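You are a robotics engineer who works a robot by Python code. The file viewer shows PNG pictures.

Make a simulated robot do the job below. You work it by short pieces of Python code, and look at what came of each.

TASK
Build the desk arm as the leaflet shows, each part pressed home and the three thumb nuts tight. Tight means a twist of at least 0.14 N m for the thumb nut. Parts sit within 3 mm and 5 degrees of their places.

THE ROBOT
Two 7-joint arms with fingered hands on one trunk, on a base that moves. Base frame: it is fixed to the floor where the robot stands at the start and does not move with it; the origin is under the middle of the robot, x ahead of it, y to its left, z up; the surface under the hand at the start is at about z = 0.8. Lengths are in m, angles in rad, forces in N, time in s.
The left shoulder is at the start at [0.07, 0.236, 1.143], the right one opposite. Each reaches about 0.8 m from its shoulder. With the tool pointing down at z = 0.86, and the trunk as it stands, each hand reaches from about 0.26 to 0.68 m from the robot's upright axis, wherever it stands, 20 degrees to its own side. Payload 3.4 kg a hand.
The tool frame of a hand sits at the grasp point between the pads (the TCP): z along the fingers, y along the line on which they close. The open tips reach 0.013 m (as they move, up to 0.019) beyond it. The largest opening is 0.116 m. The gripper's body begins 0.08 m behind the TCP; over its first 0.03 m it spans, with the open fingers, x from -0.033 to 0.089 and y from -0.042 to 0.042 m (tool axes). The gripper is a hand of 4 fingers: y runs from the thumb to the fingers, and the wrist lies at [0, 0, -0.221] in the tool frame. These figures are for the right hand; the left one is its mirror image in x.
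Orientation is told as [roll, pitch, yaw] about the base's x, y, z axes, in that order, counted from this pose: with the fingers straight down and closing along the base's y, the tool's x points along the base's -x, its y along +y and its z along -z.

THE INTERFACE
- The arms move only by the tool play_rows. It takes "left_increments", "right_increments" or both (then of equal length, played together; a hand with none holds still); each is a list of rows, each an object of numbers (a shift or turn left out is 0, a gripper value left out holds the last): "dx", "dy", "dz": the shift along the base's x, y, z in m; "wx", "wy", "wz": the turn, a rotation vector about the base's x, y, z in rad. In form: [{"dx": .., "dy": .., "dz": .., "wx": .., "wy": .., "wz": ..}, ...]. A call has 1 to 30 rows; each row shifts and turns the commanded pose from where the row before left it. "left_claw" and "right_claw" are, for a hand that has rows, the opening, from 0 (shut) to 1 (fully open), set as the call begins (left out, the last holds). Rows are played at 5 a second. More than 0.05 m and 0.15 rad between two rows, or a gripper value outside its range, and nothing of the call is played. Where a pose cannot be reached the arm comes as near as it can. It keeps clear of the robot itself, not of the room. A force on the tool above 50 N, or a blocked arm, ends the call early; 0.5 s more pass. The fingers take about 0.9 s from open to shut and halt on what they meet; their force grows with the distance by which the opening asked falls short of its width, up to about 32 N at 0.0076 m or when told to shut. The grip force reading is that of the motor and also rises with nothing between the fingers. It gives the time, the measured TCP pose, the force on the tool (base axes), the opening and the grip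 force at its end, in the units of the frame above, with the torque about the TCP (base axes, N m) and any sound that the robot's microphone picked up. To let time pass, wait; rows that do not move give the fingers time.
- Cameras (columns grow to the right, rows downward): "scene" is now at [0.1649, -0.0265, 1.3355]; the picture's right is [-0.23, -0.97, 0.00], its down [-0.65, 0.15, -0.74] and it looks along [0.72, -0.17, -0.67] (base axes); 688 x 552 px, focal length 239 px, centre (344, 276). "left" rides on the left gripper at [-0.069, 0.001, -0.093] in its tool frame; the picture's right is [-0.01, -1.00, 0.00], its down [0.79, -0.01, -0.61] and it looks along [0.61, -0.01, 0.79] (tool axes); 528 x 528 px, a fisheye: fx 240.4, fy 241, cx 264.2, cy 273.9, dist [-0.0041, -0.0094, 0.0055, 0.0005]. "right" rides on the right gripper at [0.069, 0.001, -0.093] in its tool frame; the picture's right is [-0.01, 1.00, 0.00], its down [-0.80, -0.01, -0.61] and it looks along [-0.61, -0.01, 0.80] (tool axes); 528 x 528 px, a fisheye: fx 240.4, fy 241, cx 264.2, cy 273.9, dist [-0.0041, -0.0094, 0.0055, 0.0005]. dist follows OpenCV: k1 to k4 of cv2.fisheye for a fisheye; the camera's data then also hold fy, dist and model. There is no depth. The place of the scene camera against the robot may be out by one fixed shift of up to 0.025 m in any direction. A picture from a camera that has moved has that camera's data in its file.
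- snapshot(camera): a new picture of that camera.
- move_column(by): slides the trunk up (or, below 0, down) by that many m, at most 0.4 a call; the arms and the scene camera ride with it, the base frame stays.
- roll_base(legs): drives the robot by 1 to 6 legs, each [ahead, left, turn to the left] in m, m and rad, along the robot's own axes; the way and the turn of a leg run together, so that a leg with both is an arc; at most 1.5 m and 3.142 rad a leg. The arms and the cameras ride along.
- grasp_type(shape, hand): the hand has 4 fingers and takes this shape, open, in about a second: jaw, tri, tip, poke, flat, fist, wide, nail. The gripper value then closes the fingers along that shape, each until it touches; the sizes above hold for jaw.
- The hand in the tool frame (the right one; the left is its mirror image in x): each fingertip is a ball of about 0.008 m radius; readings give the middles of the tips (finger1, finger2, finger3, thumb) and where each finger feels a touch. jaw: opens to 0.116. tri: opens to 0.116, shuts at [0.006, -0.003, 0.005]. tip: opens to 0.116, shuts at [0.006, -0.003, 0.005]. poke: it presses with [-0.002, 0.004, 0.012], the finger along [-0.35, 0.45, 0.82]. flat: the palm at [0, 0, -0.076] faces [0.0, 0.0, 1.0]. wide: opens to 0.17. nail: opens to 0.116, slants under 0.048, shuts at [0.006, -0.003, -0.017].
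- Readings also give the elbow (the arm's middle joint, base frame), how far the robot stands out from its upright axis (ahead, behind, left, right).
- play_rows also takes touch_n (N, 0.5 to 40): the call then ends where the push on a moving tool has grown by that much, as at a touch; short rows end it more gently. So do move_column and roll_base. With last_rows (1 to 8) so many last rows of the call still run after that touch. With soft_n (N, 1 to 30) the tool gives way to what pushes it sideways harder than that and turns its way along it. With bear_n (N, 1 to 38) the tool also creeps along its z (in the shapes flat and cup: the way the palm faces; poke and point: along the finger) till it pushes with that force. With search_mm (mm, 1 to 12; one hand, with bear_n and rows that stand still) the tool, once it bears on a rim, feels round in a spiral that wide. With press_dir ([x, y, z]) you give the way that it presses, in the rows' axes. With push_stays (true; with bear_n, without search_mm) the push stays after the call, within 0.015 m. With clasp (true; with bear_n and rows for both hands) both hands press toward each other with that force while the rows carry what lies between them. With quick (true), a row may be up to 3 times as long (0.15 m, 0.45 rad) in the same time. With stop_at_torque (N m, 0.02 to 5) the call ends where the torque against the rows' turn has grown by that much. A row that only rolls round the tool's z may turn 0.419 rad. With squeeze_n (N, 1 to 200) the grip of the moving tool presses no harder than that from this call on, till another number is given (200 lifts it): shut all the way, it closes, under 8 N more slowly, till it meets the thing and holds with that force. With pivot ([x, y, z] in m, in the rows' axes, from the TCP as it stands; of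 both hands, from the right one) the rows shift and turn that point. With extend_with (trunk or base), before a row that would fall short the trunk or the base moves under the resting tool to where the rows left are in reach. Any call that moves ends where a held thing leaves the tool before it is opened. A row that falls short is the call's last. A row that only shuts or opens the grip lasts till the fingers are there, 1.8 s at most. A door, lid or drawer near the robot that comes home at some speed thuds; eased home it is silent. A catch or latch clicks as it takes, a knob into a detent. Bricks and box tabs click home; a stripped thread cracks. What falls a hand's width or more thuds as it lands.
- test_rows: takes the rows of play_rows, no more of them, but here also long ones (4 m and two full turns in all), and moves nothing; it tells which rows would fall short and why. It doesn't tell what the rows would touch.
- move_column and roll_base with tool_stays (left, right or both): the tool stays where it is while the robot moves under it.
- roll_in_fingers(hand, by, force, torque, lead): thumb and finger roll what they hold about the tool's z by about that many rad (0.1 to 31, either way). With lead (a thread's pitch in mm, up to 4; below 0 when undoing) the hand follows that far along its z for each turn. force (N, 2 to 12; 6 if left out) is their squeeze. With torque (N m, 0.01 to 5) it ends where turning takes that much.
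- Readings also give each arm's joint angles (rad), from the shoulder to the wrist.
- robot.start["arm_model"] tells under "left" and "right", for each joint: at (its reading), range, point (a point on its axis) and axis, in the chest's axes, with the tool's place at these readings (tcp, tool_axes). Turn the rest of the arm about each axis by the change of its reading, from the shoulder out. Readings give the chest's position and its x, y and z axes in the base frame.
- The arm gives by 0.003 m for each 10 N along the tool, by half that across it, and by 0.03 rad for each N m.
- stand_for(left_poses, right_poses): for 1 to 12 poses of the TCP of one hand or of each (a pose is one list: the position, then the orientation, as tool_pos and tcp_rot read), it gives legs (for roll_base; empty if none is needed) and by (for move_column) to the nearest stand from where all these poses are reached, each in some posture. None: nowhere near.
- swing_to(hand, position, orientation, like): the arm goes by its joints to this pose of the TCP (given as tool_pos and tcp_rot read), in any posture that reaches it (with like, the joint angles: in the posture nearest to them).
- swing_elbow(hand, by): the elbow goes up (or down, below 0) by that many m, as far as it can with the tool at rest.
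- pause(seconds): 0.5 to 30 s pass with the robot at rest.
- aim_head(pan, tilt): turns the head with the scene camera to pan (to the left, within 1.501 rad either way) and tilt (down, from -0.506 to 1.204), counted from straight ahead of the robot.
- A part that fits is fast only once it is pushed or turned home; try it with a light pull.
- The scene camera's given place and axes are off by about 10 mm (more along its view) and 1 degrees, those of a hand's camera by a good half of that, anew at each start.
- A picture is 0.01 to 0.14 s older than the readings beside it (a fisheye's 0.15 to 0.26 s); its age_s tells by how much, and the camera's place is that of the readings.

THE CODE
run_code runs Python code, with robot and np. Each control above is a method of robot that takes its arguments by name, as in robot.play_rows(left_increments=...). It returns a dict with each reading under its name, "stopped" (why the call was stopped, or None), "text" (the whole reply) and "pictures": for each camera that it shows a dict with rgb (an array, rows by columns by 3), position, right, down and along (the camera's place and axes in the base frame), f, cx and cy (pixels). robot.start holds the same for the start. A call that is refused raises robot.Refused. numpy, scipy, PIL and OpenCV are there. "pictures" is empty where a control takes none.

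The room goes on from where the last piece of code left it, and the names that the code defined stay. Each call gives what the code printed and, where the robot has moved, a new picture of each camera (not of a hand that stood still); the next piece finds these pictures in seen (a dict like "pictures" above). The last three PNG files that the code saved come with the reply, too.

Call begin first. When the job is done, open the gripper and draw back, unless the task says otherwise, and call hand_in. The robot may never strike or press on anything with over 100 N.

Request:
begin()

```text
The code runs in /workdir/runs/start0.
time: 0.0
left_tool_pos: [0.5267, 0.2486, 1.1232]
left_tcp_rot: [-0.001, 0.0, 0.001]
left_wrist_force: [0.5, 0.6, -0.6]
left_moment: [0.0, -0.01, 0.03]
left_gripper_width: 0.116
left_grip_force: 0.1
left_shape: jaw
left_fingertips: [[-0.0186, 0.0662, 0.0044], [0.0187, 0.0662, 0.0049], [0.0186, -0.0665, 0.0046], [-0.0189, -0.0663, 0.0051]]
left_joint angles: [1.857, 0.691, -1.353, 1.283, -1.463, 2.012, -0.93]
left_elbow: [0.2908, 0.3884, 1.2126]
right_tool_pos: [0.4801, -0.2582, 1.0502]
right_tcp_rot: [0.0, 0.0, 0.0]
right_wrist_force: [0.1, -0.2, -0.2]
right_moment: [0.0, 0.0, -0.04]
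right_gripper_width: 0.1158
right_grip_force: 0.2
right_shape: jaw
right_fingertips: [[0.0184, 0.0659, 0.0046], [-0.0193, 0.0655, 0.0053], [-0.019, -0.0663, 0.0051], [0.0183, -0.0654, 0.0052]]
right_joint angles: [1.503, 0.885, -1.079, 1.681, -1.569, 2.011, 2.354]
right_elbow: [0.2653, -0.4326, 1.1443]
trunk travel left (down, up): [-0.65, 0.29]
robot x, y, heading: [0.0002, -0.0034, 0.004]
stands out: [0.623, 0.263, 0.458, 0.507]
chest position: [0.0044, 0.0006, 1.1436]
chest axes: [[1.0, 0.0, -0.0031], [0.0, 1.0, 0.0001], [0.0031, -0.0001, 1.0]]
head pan, tilt: [-0.234, 0.728]
at 0 s; pictures: scene, right, left
```

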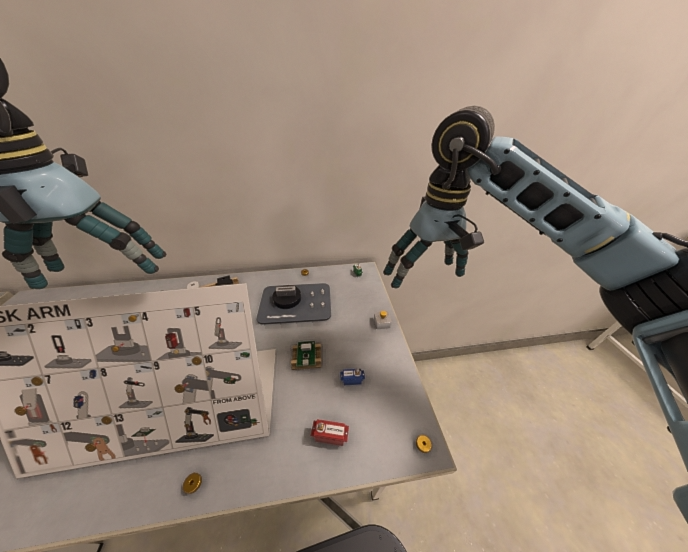

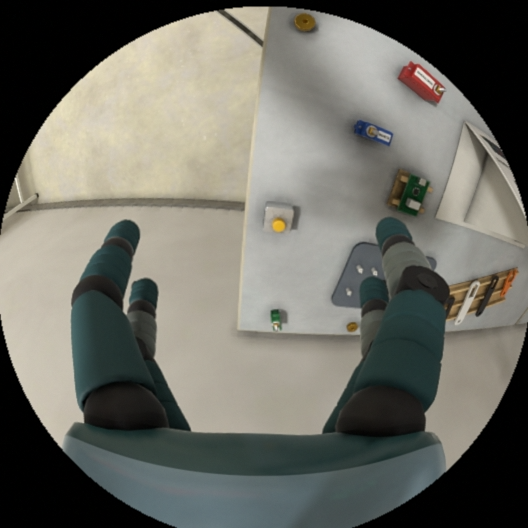

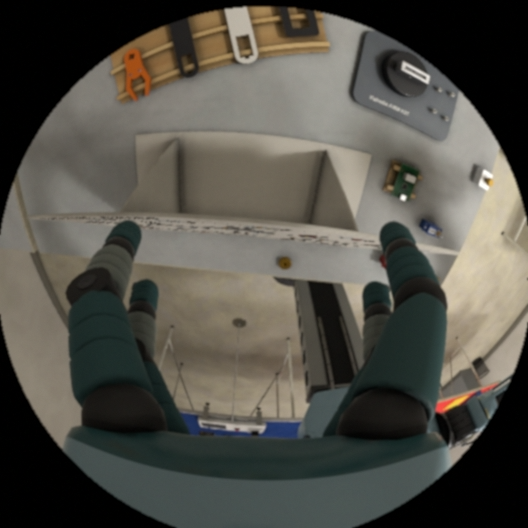

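```python
from PIL import Image
import os, json
print(os.getcwd())
for k,v in robot.start.items():
    if k not in ('pictures','text'): print(k, v)
for c,p in robot.start['pictures'].items():
    print(c,{k:(v if k!='rgb' else v.shape) for k,v in p.items()})
def save(img,name,scale=1,box=None):
    im=Image.fromarray(img)
    if box: im=im.crop(box)
    if scale!=1: im=im.resize((int(im.width*scale),int(im.height*scale)),Image.LANCZOS)
    im.save(name)
save(robot.start['pictures']['scene']['rgb'],'a.png',3,(0,240,470,520))
print([m for m in dir(robot) if not m.startswith('_')])
```

```text
/workdir/runs/start0
stopped None
time 0.0
left_tool_pos [0.5267, 0.2486, 1.1232]
left_tcp_rot [-0.001, 0.0, 0.001]
left_wrist_force [0.5, 0.6, -0.6]
left_moment [0.0, -0.01, 0.03]
left_gripper_width 0.116
left_grip_force 0.1
left_shape jaw
left_fingertips [[-0.0186, 0.0662, 0.0044], [0.0187, 0.0662, 0.0049], [0.0186, -0.0665, 0.0046], [-0.0189, -0.0663, 0.0051]]
left_joint angles [1.857, 0.691, -1.353, 1.283, -1.463, 2.012, -0.93]
left_elbow [0.2908, 0.3884, 1.2126]
right_tool_pos [0.4801, -0.2582, 1.0502]
right_tcp_rot [0.0, 0.0, 0.0]
right_wrist_force [0.1, -0.2, -0.2]
right_moment [0.0, 0.0, -0.04]
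right_gripper_width 0.1158
right_grip_force 0.2
right_shape jaw
right_fingertips [[0.0184, 0.0659, 0.0046], [-0.0193, 0.0655, 0.0053], [-0.019, -0.0663, 0.0051], [0.0183, -0.0654, 0.0052]]
right_joint angles [1.503, 0.885, -1.079, 1.681, -1.569, 2.011, 2.354]
right_elbow [0.2653, -0.4326, 1.1443]
trunk travel left (down, up) [-0.65, 0.29]
robot x, y, heading [0.0002, -0.0034, 0.004]
stands out [0.623, 0.263, 0.458, 0.507]
chest position [0.0044, 0.0006, 1.1436]
chest axes [[1.0, 0.0, -0.0031], [0.0, 1.0, 0.0001], [0.0031, -0.0001, 1.0]]
head pan, tilt [-0.234, 0.728]
arm_model {'left': {'at': [1.85651, 0.6908, -1.35298, 1.28334, -1.46171, 2.01167, -0.92939], 'range': [[-1.15192, 2.96706], [-0.40143, 2.56563], [-2.56563, 2.56563], [0.03491, 2.51327], [-2.86234, 2.86234], [-2.00713, 2.00713], [-3.00197, 3.00197]], 'point': [[0.0664, 0.1694, 0.0003], [0.0664, 0.2363, 0.0003], [0.1271, 0.2885, 0.0183], [0.2838, 0.389, 0.0713], [0.37, 0.3601, 0.116], [0.519, 0.2484, 0.2049], [0.5193, 0.2484, 0.1499]], 'axis': [[0.0, -1.0, 0.0001], [-0.2848, 0.0001, 0.9586], [-0.7388, -0.6372, -0.2194], [0.41, -0.1666, -0.8967], [-0.7223, 0.5409, -0.4308], [0.5982, 0.8013, 0.0032], [-0.0055, 0.0001, 1.0]], 'slides': [False, False, False, False, False, False, False], 'tcp': [0.5203, 0.2484, -0.0165], 'tool_axes': [[-1.0, -0.0001, -0.0055], [-0.0001, 1.0, -0.0001], [0.0055, -0.0001, -1.0]]}, 'right': {'at': [1.50343, 0.88558, -1.07879, 1.68023, -1.56835, 2.01114, 2.35462], 'range': [[-1.15192, 2.96706], [-0.40143, 2.56563], [-2.56563, 2.56563], [0.03491, 2.51327], [-2.86234, 2.86234], [-2.00713, 2.00713], [-3.00197, 3.00197]], 'point': [[0.0664, -0.169, 0.0003], [0.0664, -0.2359, 0.0003], [0.1183, -0.2995, -0.003], [0.2596, -0.4317, 0.0015], [0.3418, -0.3899, 0.0434], [0.4735, -0.258, 0.132], [0.4738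, -0.2581, 0.077]], 'axis': [[0.0, -1.0, 0.0001], [-0.0642, -0.0001, -0.9979], [0.6316, -0.7743, -0.0405], [-0.3084, -0.2988, 0.9031], [0.6381, 0.6391, 0.4294], [-0.7062, 0.708, -0.0042], [0.0054, -0.0006, -1.0]], 'slides': [False, False, False, False, False, False, False], 'tcp': [0.4747, -0.2582, -0.0894], 'tool_axes': [[-1.0, -0.0003, -0.0054], [-0.0003, 1.0, -0.0006], [0.0054, -0.0006, -1.0]]}}
scene {'position': array([ 0.1649, -0.0265,  1.3355]), 'right': array([-2.310e-01, -9.729e-01,  6.000e-04]), 'down': array([-0.6491,  0.1537, -0.745 ]), 'along': array([ 0.7247, -0.1725, -0.6671]), 'f': 238.6, 'cx': 344.0, 'cy': 276.0, 'age_s': 0.046, 'rgb': (552, 688, 3)}
right {'position': array([ 0.411 , -0.2581,  1.1442]), 'right': array([ 0.0083,  1.    , -0.0023]), 'down': array([ 0.7956, -0.0052,  0.6057]), 'along': array([ 0.6057, -0.0067, -0.7957]), 'f': 240.4, 'cx': 264.2, 'cy': 273.9, 'fy': 241.0, 'dist': array([-0.0041, -0.0094,  0.0055,  0.0005]), 'model': 'fisheye', 'age_s': 0.207, 'rgb': (528, 528, 3)}
left {'position': array([0.5955, 0.2475, 1.2172]), 'right': array([ 9.2e-03, -1.0e+00, -9.0e-04]), 'down': array([-0.7947, -0.0079,  0.607 ]), 'along': array([-0.6069, -0.0049, -0.7947]), 'f': 240.4, 'cx': 264.2, 'cy': 273.9, 'fy': 241.0, 'dist': array([-0.0041, -0.0094,  0.0055,  0.0005]), 'model': 'fisheye', 'age_s': 0.194, 'rgb': (528, 528, 3)}
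['Refused', 'start']
at 0 s; pictures: a.png
```

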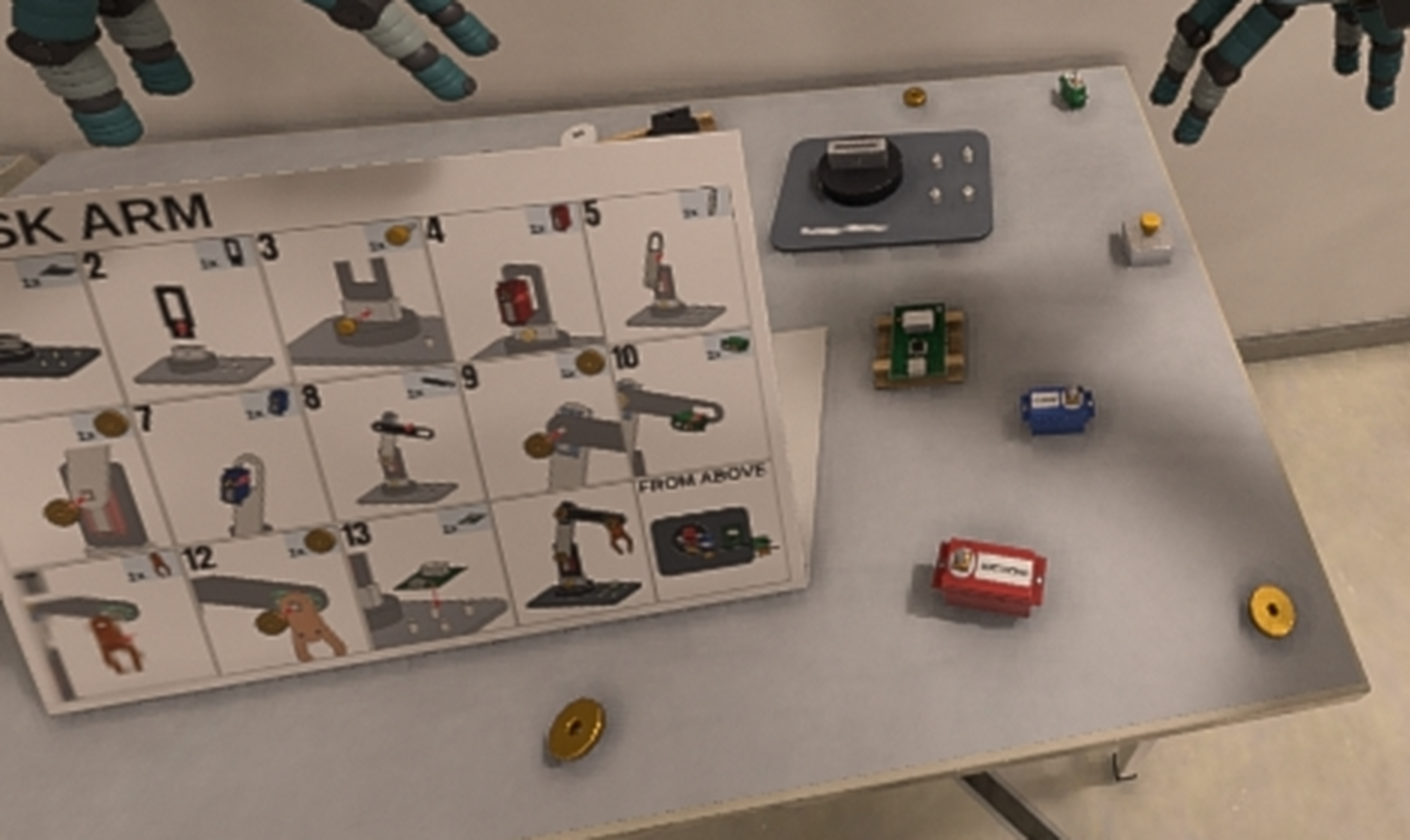

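```python
import numpy as np, cv2, time, pickle
from scipy.spatial.transform import Rotation as Rot
from PIL import Image, ImageDraw
np.set_printoptions(precision=4,suppress=True,linewidth=160)
R0=np.diag([-1.,1,-1])
S={'last':robot.start}
def rpy2R(r): return Rot.from_euler('xyz',r).as_matrix()@R0
def R2rpy(R): return Rot.from_matrix(R@R0.T).as_euler('xyz')
def upd(r):
    if 'left_tool_pos' in r: S['last']=r
    return r
def pose(h,r=None):
    r=r or S['last']
    return np.array(r[h+'_tool_pos']),rpy2R(r[h+'_tcp_rot'])
def ray(p,u,v):
    if p.get('model')=='fisheye':
        K=np.array([[p['f'],0,p['cx']],[0,p['fy'],p['cy']],[0,0,1]])
        x=(u-p['cx'])/p['f'];y=(v-p['cy'])/p['fy'];td=np.hypot(x,y);th=td;k=p['dist']
        for i in range(10): th=td/(1+k[0]*th**2+k[1]*th**4+k[2]*th**6+k[3]*th**8)
        s=np.sin(th)/max(td,1e-9)
        d=np.array([x*s,y*s,np.cos(th)])
    else:
        d=np.array([(u-p['cx'])/p['f'],(v-p['cy'])/p['f'],1.])
    w=d[0]*np.array(p['right'])+d[1]*np.array(p['down'])+d[2]*np.array(p['along'])
    return np.array(p['position']),w/np.linalg.norm(w)
def proj(p,X):
    X=np.asarray(X,float)-p['position']
    x=X@p['right'];y=X@p['down'];z=X@p['along']
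    if p.get('model')=='fisheye':
        r=np.hypot(x,y);th=np.arctan2(r,z);k=p['dist']
        td=th*(1+k[0]*th**2+k[1]*th**4+k[2]*th**6+k[3]*th**8)
        s=td/np.maximum(r,1e-12)
        return np.stack([p['cx']+p['f']*x*s,p['cy']+p['fy']*y*s],-1)
    return np.stack([p['cx']+p['f']*x/z,p['cy']+p['f']*y/z],-1)
def onz(p,u,v,z):
    o,d=ray(p,u,v);return o+d*(z-o[2])/d[2]
def tri(obs):
    A=np.zeros((3,3));b=np.zeros(3);rs=[]
    for p,u,v in obs:
        o,d=ray(p,u,v);M=np.eye(3)-np.outer(d,d);A+=M;b+=M@o;rs.append((o,d))
    X=np.linalg.solve(A,b)
    return X,[round(float(np.linalg.norm(np.cross(X-o,d))),4) for o,d in rs]
def snap(c):
    r=robot.snapshot(camera=c); upd(r)
    return r['pictures'][c]
r=robot.aim_head(pan=0.25,tilt=0.75); upd(r)
print(r['text'])
s0=robot.start['pictures']['scene'];r0=robot.start['pictures']['right'];l0=robot.start['pictures']['left']
print('nut near right',tri([(s0,424,443),(r0,305,21)]))
print('nut far',tri([(s0,305,272),(r0,352,326)]))
print('nut left',tri([(s0,191,483),(l0,284,262)]))
print('button',tri([(s0,383,314),(r0,279,225),(l0,489,181)]))
for uv in [(269,436),(17,477),(456,470),(374,262)]: print(uv,onz(s0,*uv,0.8))
```

```text
time: 1.3
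left_tool_pos: [0.5265, 0.2489, 1.1233]
left_tcp_rot: [-0.001, 0.002, 0.001]
left_wrist_force: [0.6, -0.3, 0.3]
left_moment: [0.01, 0.05, 0.0]
left_gripper_width: 0.116
left_grip_force: 0.1
left_shape: jaw
left_fingertips: [[-0.0186, 0.0662, 0.0044], [0.0187, 0.0662, 0.0049], [0.0186, -0.0665, 0.0046], [-0.0189, -0.0663, 0.0051]]
left_joint angles: [1.857, 0.691, -1.353, 1.283, -1.461, 2.012, -0.93]
left_elbow: [0.2908, 0.3884, 1.2126]
right_tool_pos: [0.4804, -0.2581, 1.0507]
right_tcp_rot: [0.0, 0.002, 0.0]
right_wrist_force: [-0.1, -0.4, 0.7]
right_moment: [-0.02, -0.03, -0.04]
right_gripper_width: 0.1158
right_grip_force: 0.0
right_shape: jaw
right_fingertips: [[0.0184, 0.0659, 0.0046], [-0.0193, 0.0655, 0.0053], [-0.019, -0.0663, 0.0051], [0.0183, -0.0654, 0.0052]]
right_joint angles: [1.504, 0.883, -1.079, 1.677, -1.567, 2.012, 2.354]
right_elbow: [0.2653, -0.4326, 1.1443]
trunk travel left (down, up): [-0.65, 0.29]
robot x, y, heading: [0.0002, -0.0034, 0.004]
stands out: [0.623, 0.263, 0.458, 0.506]
chest position: [0.0044, 0.0006, 1.1436]
chest axes: [[1.0, 0.0, -0.0031], [0.0, 1.0, 0.0001], [0.0031, -0.0001, 1.0]]
head pan, tilt: [0.248, 0.752]
nut near right (array([ 0.2544, -0.2043,  0.7908]), [0.0018, 0.0018])
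nut far (array([ 0.8554, -0.041 ,  0.7633]), [0.0095, 0.0095])
nut left (array([0.2969, 0.2087, 0.7903]), [0.0079, 0.0079])
button (array([ 0.5582, -0.2369,  0.827 ]), [0.0151, 0.005, 0.0107])
(269, 436) [0.331 0.082 0.8  ]
(17, 477) [0.3693 0.5069 0.8   ]
(456, 470) [ 0.2021 -0.2387  0.8   ]
(374, 262) [ 0.7953 -0.2875  0.8   ]
at 1 s; pictures: scene
```

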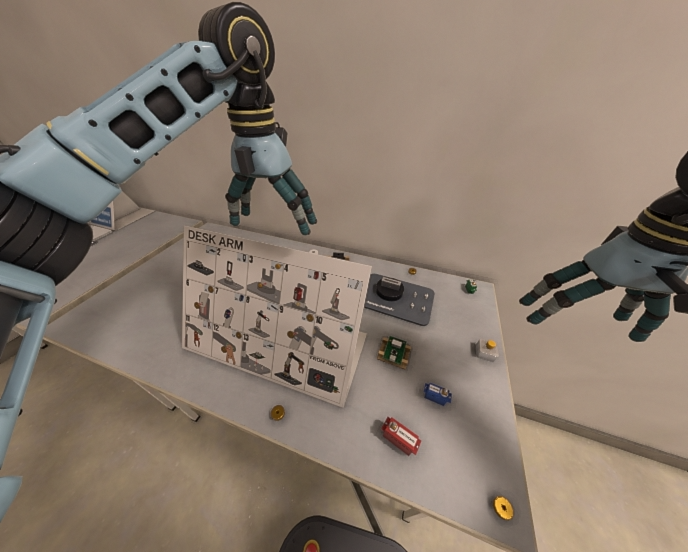

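```python
s1=seen['scene']
save(l0['rgb'],'a.png',2)
save(r0['rgb'],'b.png',2)
print('TR',tri([(s0,246,284),(s1,371,266),(l0,455,253)]))
print('TL',tri([(s1,184,226),(l0,28,218)]))
for uv in [(343,406),(181,351)]: print(onz(s1,*uv,0.787))
def rows_between(p0,Ra,p1,Rb,step=0.04,astep=0.13,nmin=1):
    d=np.array(p1)-p0; w=Rot.from_matrix(Rb@Ra.T).as_rotvec()
    n=max(nmin,int(np.ceil(np.linalg.norm(d)/step-1e-9)),int(np.ceil(np.linalg.norm(w)/astep-1e-9)))
    return [dict(zip(['dx','dy','dz','wx','wy','wz'],map(float,np.r_[d,w]/n))) for i in range(n)]
def brief(r,h):
    return f"t={r['time']} {h} p={r[h+'_tool_pos']} rpy={r[h+'_tcp_rot']} F={r[h+'_wrist_force']} M={r[h+'_moment']} w={r[h+'_gripper_width']} g={r[h+'_grip_force']} stop={r['stopped']}"
KNOWN=set(robot.start.keys())
def extra(r):
    out=[]
    for l in r['text'].split('\n'):
        k=l.split(':')[0]
        if k not in KNOWN: out.append(l)
    return ' | '.join(out)
def play(h,rows,claw=None,quiet=False,**kw):
    r=None
    for i in range(0,len(rows),30):
        a={h+'_increments':rows[i:i+30]}
        if claw is not None: a[h+'_claw']=float(claw)
        r=upd(robot.play_rows(**a,**kw))
        if r['stopped']: break
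    if not quiet: print(brief(r,h),extra(r))
    return r
def goto(h,p=None,R=None,step=0.04,astep=0.13,claw=None,quiet=False,nmin=1,**kw):
    p0,Ra=pose(h)
    if p is None:p=p0
    if R is None:R=Ra
    return play(h,rows_between(p0,Ra,p,R,step,astep,nmin),claw,quiet,**kw)
def test(h,wps):
    p0,Ra=pose(h);rows=[]
    for p,R in wps:
        rows+=rows_between(p0,Ra,p,R,10,10);p0,Ra=np.array(p),R
    r=robot.test_rows(**{h+'_increments':rows}); return r['text']
print(test('left',[([0.35,0.3,1.15],rpy2R([0,0,1.57])),([0.30,0.3,1.1],rpy2R([0,0,3.1])),([0.32,0.3,0.93],Rot.from_euler('y',-0.4).as_matrix()@rpy2R([0,0,3.14]))]))
print(test('left',[([0.35,0.3,1.15],rpy2R([0,0,-1.57])),([0.30,0.3,1.1],rpy2R([0,0,-3.1])),([0.32,0.3,0.93],Rot.from_euler('y',-0.4).as_matrix()@rpy2R([0,0,3.14]))]))
print(test('right',[([0.3,0.0,1.05],rpy2R([0,0,0])),([0.32,0.15,0.93],rpy2R([0,-0.4,0])),([0.32,0.3,0.93],rpy2R([0,-0.4,0]))]))
```

```text
TR (array([0.4954, 0.0615, 1.0523]), [0.008, 0.0041, 0.0093])
TL (array([0.5408, 0.5096, 1.0417]), [0.0048, 0.0048])
[0.3361 0.0737 0.787 ]
[0.3601 0.4987 0.787 ]
left hand would fall short: row 3 (row 3: joint 4 at its end (1 is at the shoulder); short by 0.097 m and 0.244 rad; the last pose is in reach with the trunk moved by 0.15 m; with extend_with the robot looks for a place from which the rows are in reach)
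left fingertips at the last pose, as now bent (base frame): [[0.304, 0.233, 0.919], [0.339, 0.233, 0.933], [0.339, 0.365, 0.933], [0.304, 0.365, 0.919]]
left hand would fall short: row 2, 3 (row 2: joint 6, 7 at its end (1 is at the shoulder); short by 0.034 m and 0.75 rad; the last pose is in reach with the trunk moved by 0.15 m; with extend_with the robot looks for a place from which the rows are in reach)
left fingertips at the last pose, as now bent (base frame): [[0.304, 0.233, 0.919], [0.339, 0.233, 0.933], [0.339, 0.365, 0.933], [0.304, 0.365, 0.919]]
right hand would fall short: row 2, 3 (row 2: the arm would meet the robot's body; short by 0.076 m and 0.157 rad; no clear posture reaches the last pose from here; it does with the base 0.0 m ahead and 0.2 to the left; it does with the tool turned by [0.489, 0.0, 0.209] rad about the base axes; with extend_with the robot looks for a place from which the rows are in reach)
right fingertips at the last pose, as now bent (base frame): [[0.304, 0.366, 0.919], [0.339, 0.366, 0.933], [0.339, 0.234, 0.933], [0.304, 0.234, 0.919]]
at 1 s; pictures: scene, a.png, b.png
```

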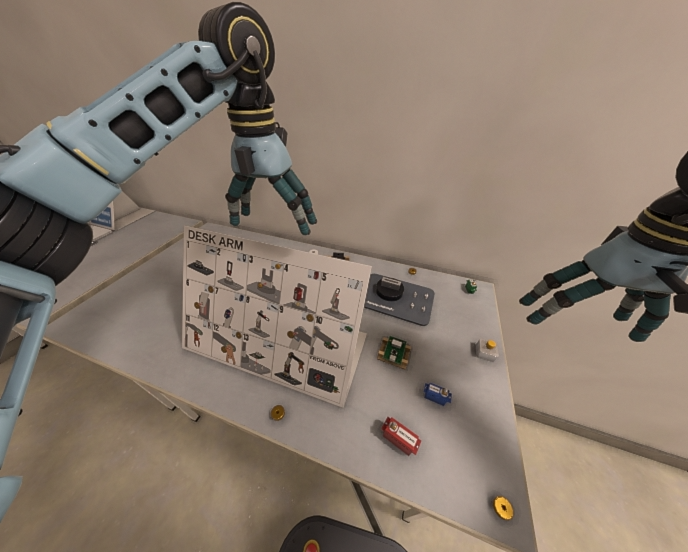

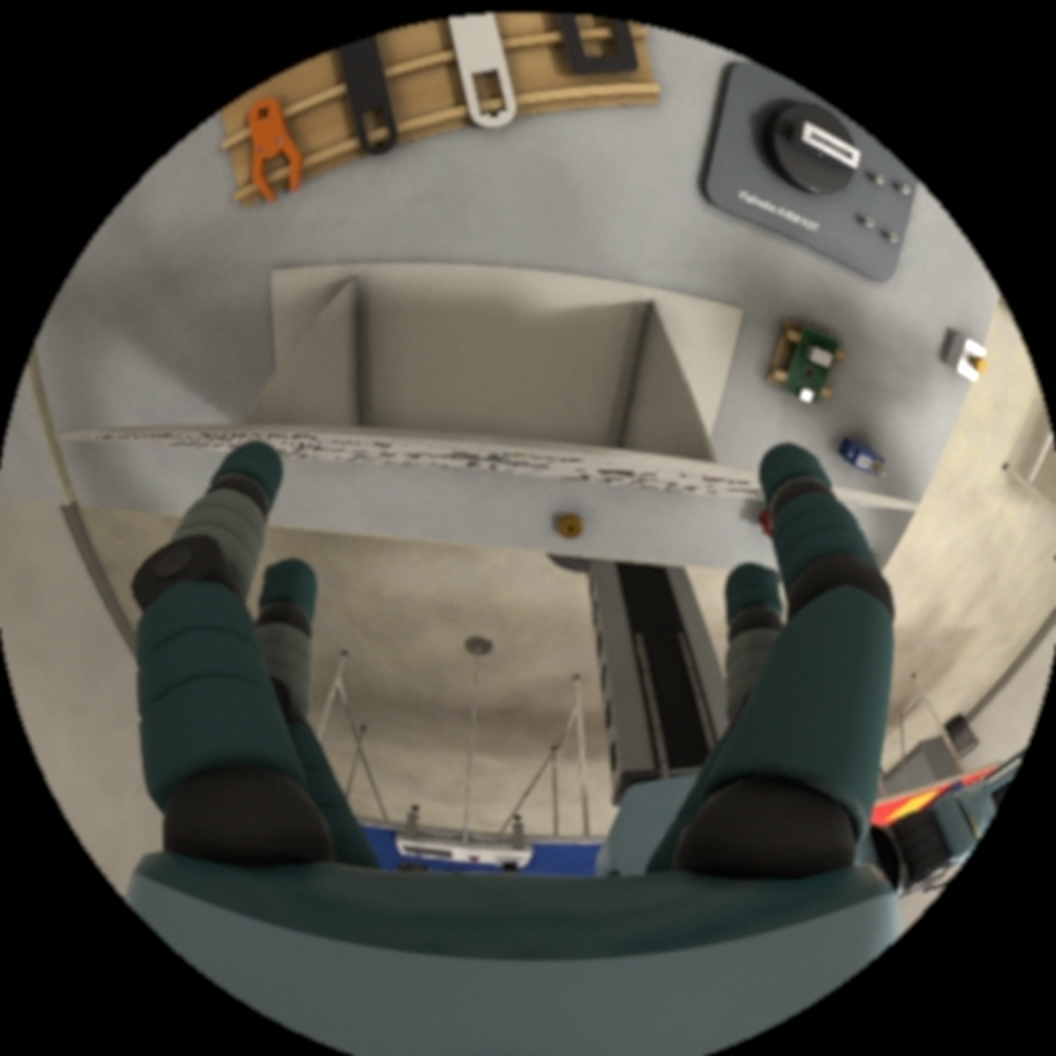

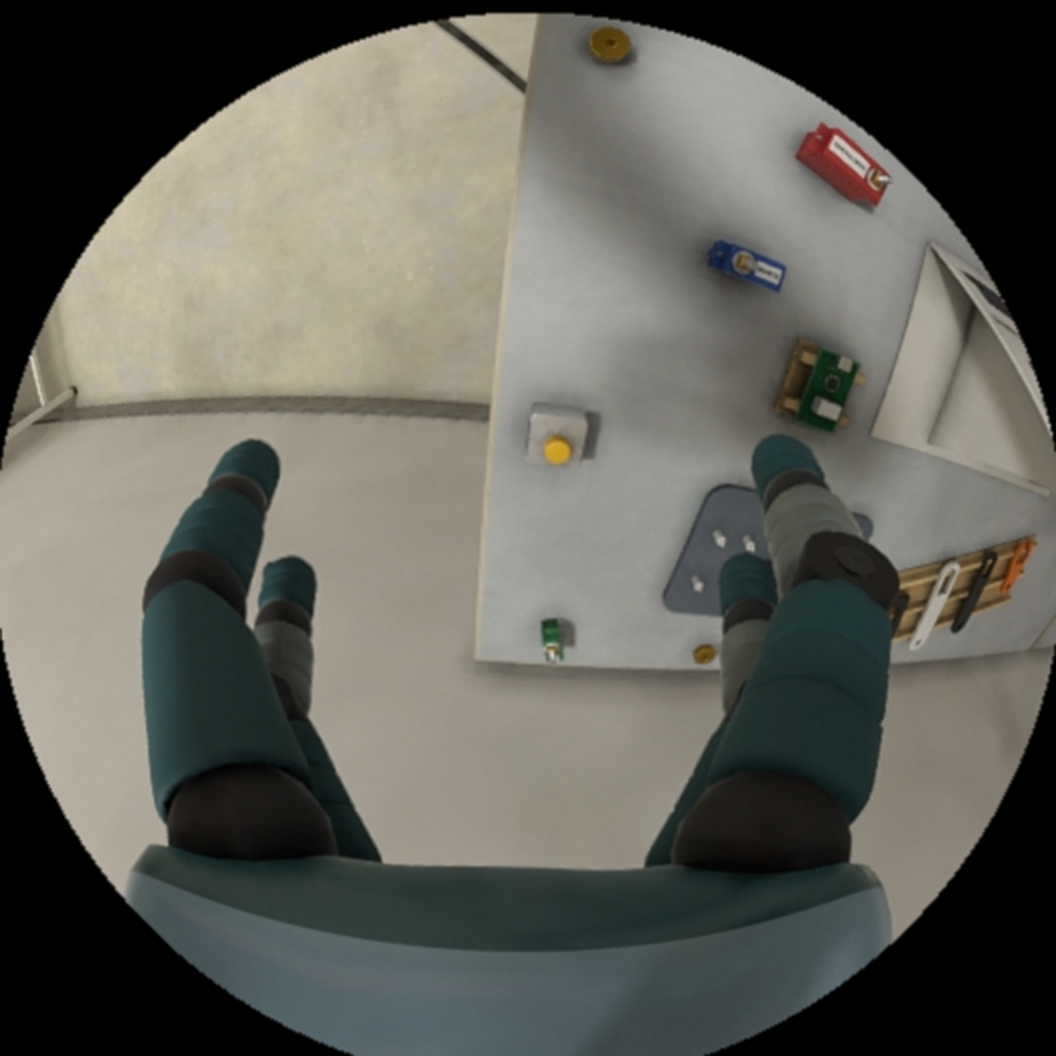

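```python
p,R=pose('left'); goto('left',p+[-0.03,0.03,0.05])
r=upd(robot.roll_base(legs=[[-0.17,0,0],[0,0.45,0]]))
print(brief(r,'right'),r['robot x, y, heading'],extra(r))
r=upd(robot.aim_head(pan=-0.15,tilt=0.65))
```

```text
t=3.1 left p=[0.4946, 0.2787, 1.1752] rpy=[-0.001, 0.002, 0.001] F=[-0.6, -1.4, -0.3] M=[-0.01, -0.04, 0.02] w=0.116 g=0.0 stop=None left joints allow a turn about the tool's z of: [1.92, -4.014]
t=7.1 right p=[0.3127, 0.1946, 1.0493] rpy=[0.0, 0.001, -0.003] F=[0.8, -0.4, -0.6] M=[0.01, 0.0, -0.03] w=0.1158 g=0.1 stop=None [-0.1674, 0.4573, -0.003]
at 8 s; pictures: scene, right, left
```

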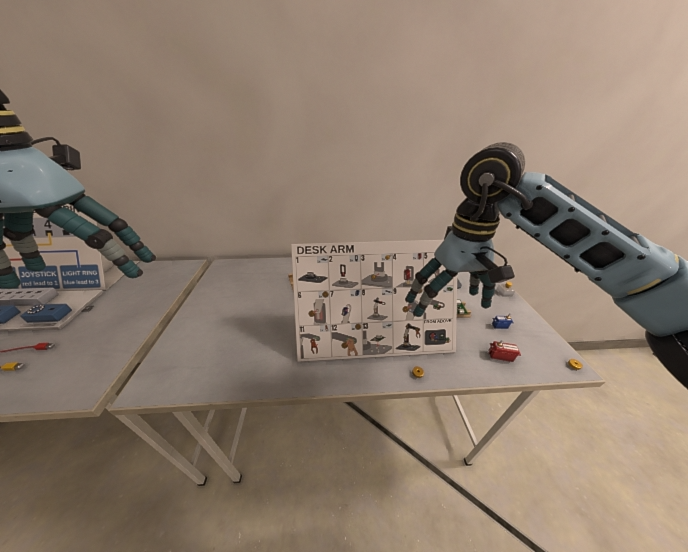

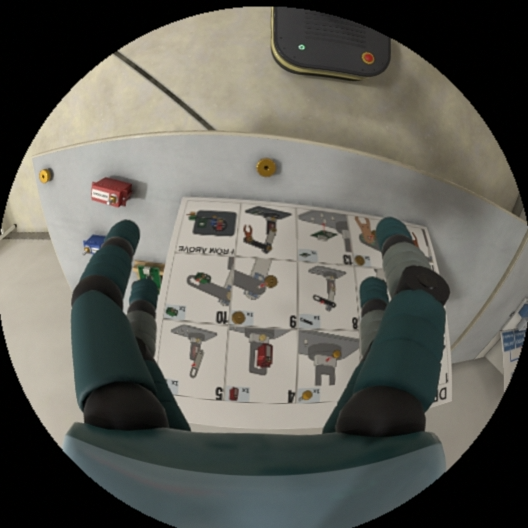

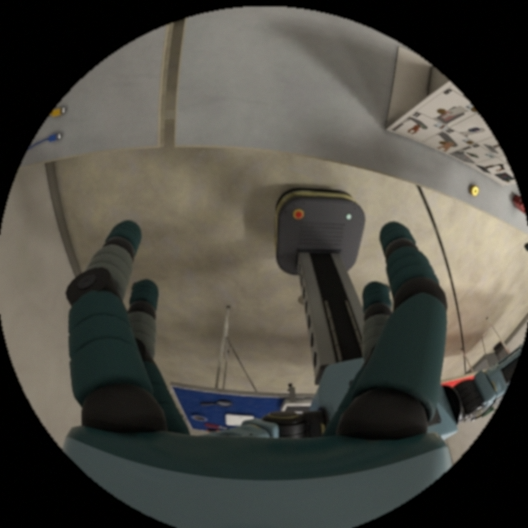

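```python
def ortho(p,O,U,V,w,h,ppm,interp=cv2.INTER_CUBIC):
    # O: centre; U right, V down on the plane; w,h metres; ppm px per metre
    W=int(w*ppm);H=int(h*ppm)
    a,b=np.meshgrid((np.arange(W)-W/2)/ppm,(np.arange(H)-H/2)/ppm)
    X=np.asarray(O)+a[...,None]*np.asarray(U)+b[...,None]*np.asarray(V)
    uv=proj(p,X).astype(np.float32)
    return cv2.remap(p['rgb'],uv[...,0],uv[...,1],interp)
rA=seen['right'];sA=seen['scene']
Rl=rpy2R([0,-0.9,0])
print(test('right',[([0.33,0.2,0.98],Rl),([0.33,0.38,0.98],Rl),([0.32,0.42,0.88],Rl),([0.32,0.12,0.88],Rl)]))
goto('right',[0.33,0.28,1.0],Rl)
```

```text
right hand would fall short: row 3, 4 (row 3: joint 5, 7 at its end (1 is at the shoulder); short by 0.05 m and 0.017 rad; another posture of the arm reaches the last pose; with extend_with the robot looks for a place from which the rows are in reach)
right fingertips at the last pose, as now bent (base frame): [[0.311, 0.186, 0.863], [0.334, 0.186, 0.893], [0.334, 0.054, 0.893], [0.311, 0.054, 0.863]]
t=10.3 right p=[0.3299, 0.2791, 1.0008] rpy=[-0.001, -0.898, 0.0] F=[0.3, -0.5, 0.5] M=[0.02, -0.01, 0.03] w=0.1158 g=0.1 stop=None right joints allow a turn about the tool's z of: [0.524, -6.283]
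at 10 s; pictures: scene, right
```

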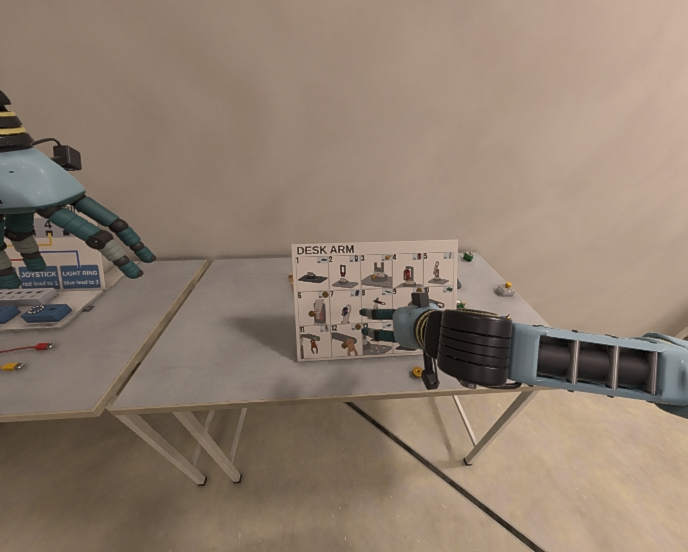

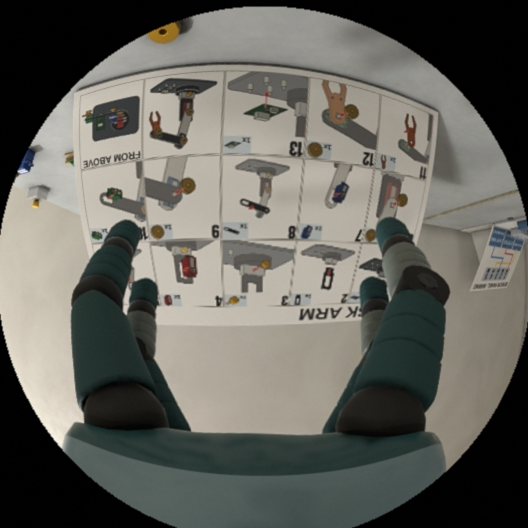

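```python
rB=seen['right']
pts=[tri([(rA,184,197),(rB,74,94)]),tri([(rA,239,256),(rB,143,159)]),tri([(rA,298,403),(rB,296,305)]),tri([(rA,228,402),(rB,222,306)]),tri([(rA,296,259),(rB,306,157)]),tri([(rA,426,226),(rB,438,111)])]
for q in pts: print(q)
P=np.array([q[0] for q in pts]);c=P.mean(0);n=np.linalg.svd(P-c)[2][2];n*=np.sign(n[2]);print(c,n,(P-c)@n)
LU=np.cross([0,0,1],n);LU/=np.linalg.norm(LU);LV=np.cross(LU,n)
print(LU,LV);LC=c;LN=n
print('nut',tri([(rA,266,167),(rB,164,29)]))
Image.fromarray(ortho(rB,c,LU,LV,0.56,0.40,2500)).save('a.png')
```

```text
(array([0.3525, 0.0736, 0.8065]), [0.0003, 0.0003])
(array([0.4067, 0.1604, 0.8881]), [0.0014, 0.0014])
(array([0.5043, 0.2732, 1.0369]), [0.0428, 0.0428])
(array([0.5089, 0.1873, 1.0389]), [0.0365, 0.0365])
(array([0.3957, 0.2723, 0.9053]), [0.0413, 0.0413])
(array([0.3933, 0.4859, 0.8082]), [0.0018, 0.0018])
[0.4269 0.2421 0.914 ] [-0.8495  0.0726  0.5225] [-0.0052 -0.0023  0.0007 -0.0084  0.0242 -0.0091]
[-0.0851 -0.9964  0.    ] [-0.5206  0.0445 -0.8526]
nut (array([0.3146, 0.1976, 0.8034]), [0.001, 0.001])
at 10 s; pictures: a.png
```

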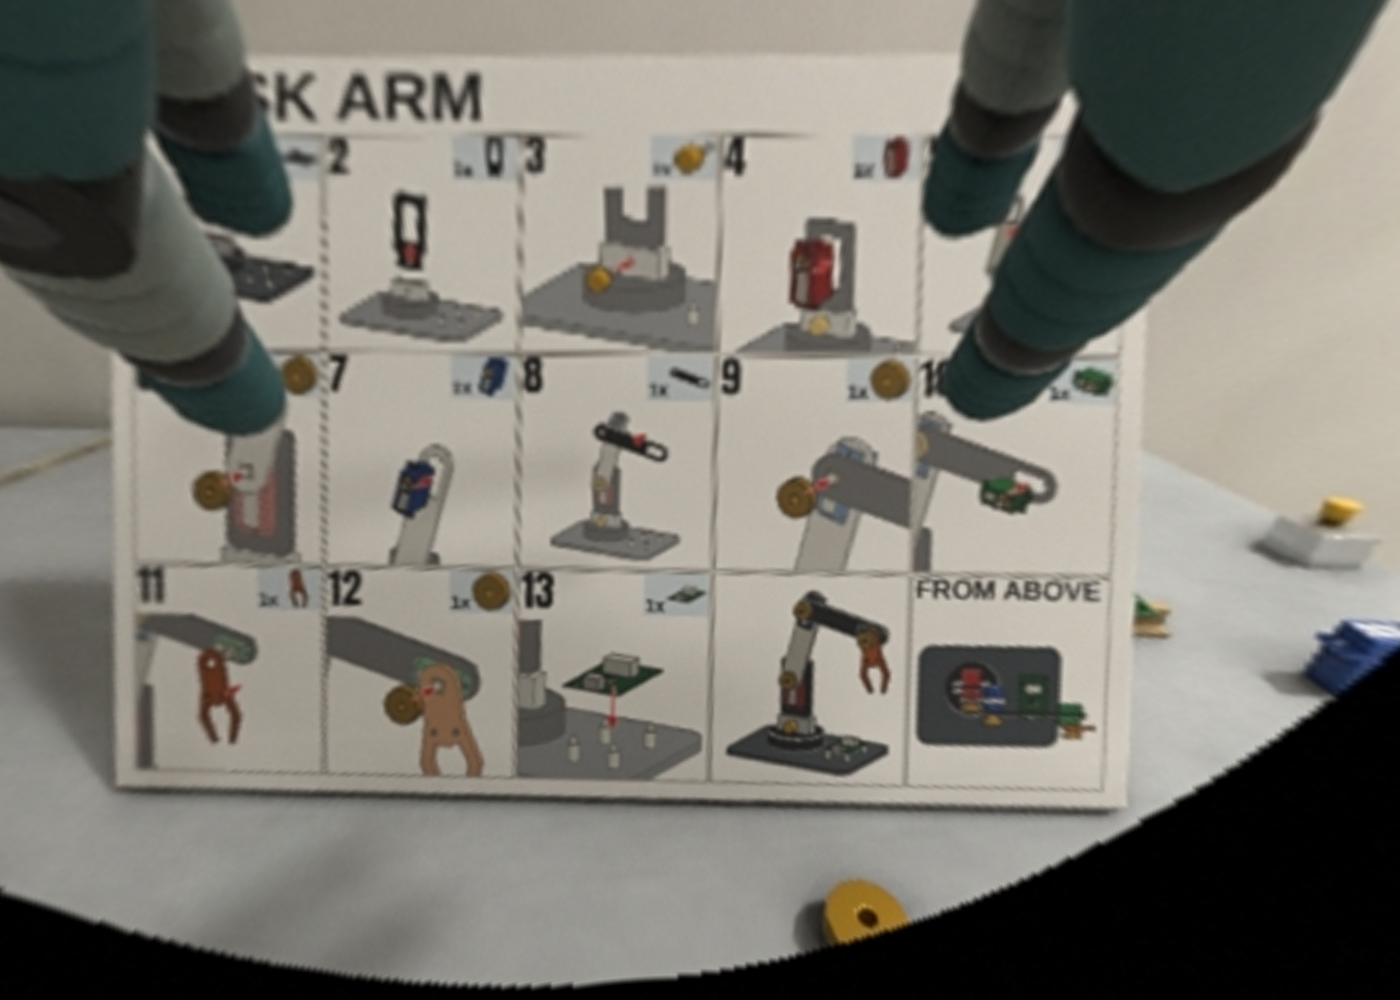

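```python
pts=[tri([(rA,184,197),(rB,74,94)]),tri([(rA,239,256),(rB,143,159)]),tri([(rA,298,403),(rB,222,306)]),tri([(rA,296,259),(rB,221,154)]),tri([(rA,426,226),(rB,438,111)]),tri([(rA,297,328),(rB,221,240)])]
for q in pts: print(q)
P=np.array([q[0] for q in pts]);c=P.mean(0);n=np.linalg.svd(P-c)[2][2];n*=np.sign(n[2]);print(c,n,(P-c)@n)
LU=np.cross([0,0,1],n);LU/=np.linalg.norm(LU);LV=np.cross(LU,n);LN=n
# grid corner between panels 3|4 top
G=P[2]; print(LU,LV,(P-G)@LU,(P-G)@LV)
```

```text
(array([0.3525, 0.0736, 0.8065]), [0.0003, 0.0003])
(array([0.4067, 0.1604, 0.8881]), [0.0014, 0.0014])
(array([0.5001, 0.2277, 1.0393]), [0.0021, 0.0021])
(array([0.4158, 0.236 , 0.8862]), [0.0019, 0.0019])
(array([0.3933, 0.4859, 0.8082]), [0.0018, 0.0018])
(array([0.4589, 0.2318, 0.9641]), [0.001, 0.001])
[0.4212 0.2359 0.8987] [-0.8649  0.0843  0.4947] [ 0.0002  0.001   0.0006 -0.0015  0.0004 -0.0006]
[-0.097  -0.9953  0.    ] [-0.4924  0.048  -0.869 ] [ 0.1677  0.076   0.     -0.0001 -0.2466  0.    ] [0.2675 0.1742 0.     0.175  0.2658 0.0858]
at 10 s; pictures: none, as the robot has not moved
```

```python
r=upd(robot.move_column(by=-0.08))
Rleaf=np.column_stack([LV,-LU,-LN]); print(Rleaf,np.linalg.det(Rleaf),R2rpy(Rleaf))
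def panel_c(k):
    row,col=divmod(k-1,5); return G+(col+1-3.5)*0.079*LU+(row+0.5)*0.087*LV
def panel_tcp(k,d=0.032): return panel_c(k)-0.045*LV+d*LN
print(test('right',[(panel_tcp(3,0.08),Rleaf)]+[(panel_tcp(k),Rleaf) for k in [3,2,1,5,10,6,11,15]]))
```

```text
[[-0.4924  0.097   0.8649]
 [ 0.048   0.9953 -0.0843]
 [-0.869  -0.     -0.4947]] 1.0000000000000007 [-0.     -1.0533 -0.0972]
right hand would fall short: row 8 (row 8: joint 5, 7 at its end (1 is at the shoulder); short by 0.012 m and 0.017 rad; another posture of the arm reaches the last pose; with extend_with the robot looks for a place from which the rows are in reach)
right fingertips at the last pose, as now bent (base frame): [[0.376, 0.187, 0.886], [0.395, 0.185, 0.919], [0.382, 0.054, 0.919], [0.363, 0.056, 0.886]]
at 12 s; pictures: scene, right, left
```

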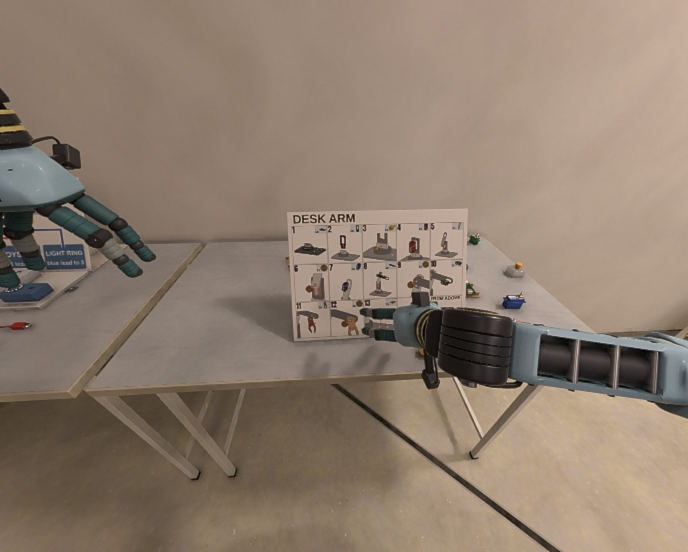

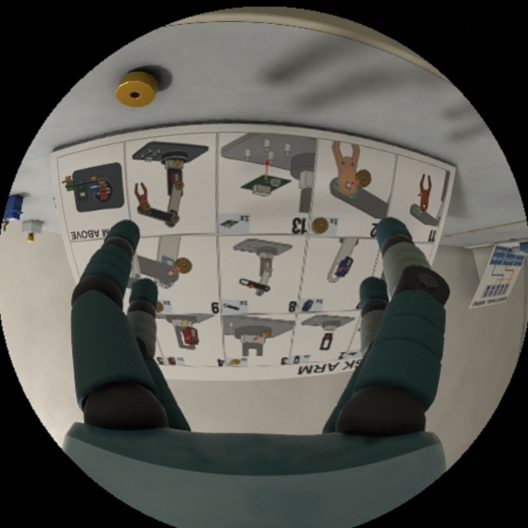

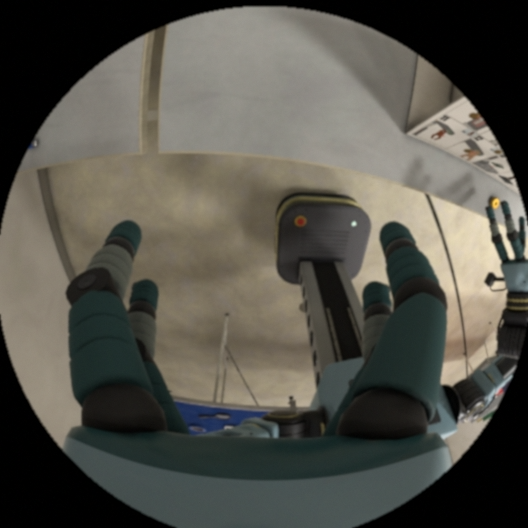

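```python
PAN={}
goto('right',panel_tcp(3,0.08),Rleaf)
def shoot(k,off=np.zeros(3)):
    r=goto('right',panel_tcp(k)+off,Rleaf,step=0.025,quiet=True)
    robot.pause(seconds=0.5)
    PAN[k]=snap('right'); print(k,np.round(pose('right')[0]-panel_tcp(k)-off,4),r['stopped'],r['right_wrist_force'])
for k in [3,4,5,2,1,6,7,8,9,10]: shoot(k)
def pimg(k,ppm=6500): return ortho(PAN[k],panel_c(k),LU,LV,0.092,0.1,ppm)
Image.fromarray(np.vstack([np.hstack([pimg(1),pimg(2)]),np.hstack([pimg(3),pimg(4)])])).save('a.png')
Image.fromarray(np.vstack([np.hstack([pimg(5),pimg(6)]),np.hstack([pimg(7),pimg(8)])])).save('b.png')
```

```text
t=14.1 right p=[0.4347, 0.2748, 1.0774] rpy=[0.004, -1.051, -0.097] F=[0.9, -0.3, 0.0] M=[-0.04, -0.01, -0.01] w=0.1158 g=0.1 stop=None right joints allow a turn about the tool's z of: [0.698, -6.109]
3 [ 0.0001 -0.0008  0.0019] None [0.2, -0.3, -0.1]
4 [ 0.0008 -0.0005 -0.0001] None [-0.4, -0.5, 0.1]
5 [-0.0007 -0.0002  0.0006] None [0.0, -0.4, -0.2]
2 [-0.0009  0.0014 -0.0014] None [0.6, -0.4, 0.7]
1 [-0.0005 -0.0021  0.001 ] None [-1.0, -0.2, 0.1]
6 [ 0.0012  0.0006 -0.0005] None [0.2, 0.5, 0.3]
7 [-0.0002  0.0011 -0.0012] None [-0.6, 0.6, -0.1]
8 [-0.0012 -0.0006  0.0012] None [-0.1, -0.3, 0.3]
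9 [ 0.0016 -0.0001 -0.0001] None [0.8, -0.9, 0.4]
10 [ 0.0005  0.0005 -0.0009] None [0.7, 0.2, -0.3]
at 35 s; pictures: scene, right, a.png, b.png
```

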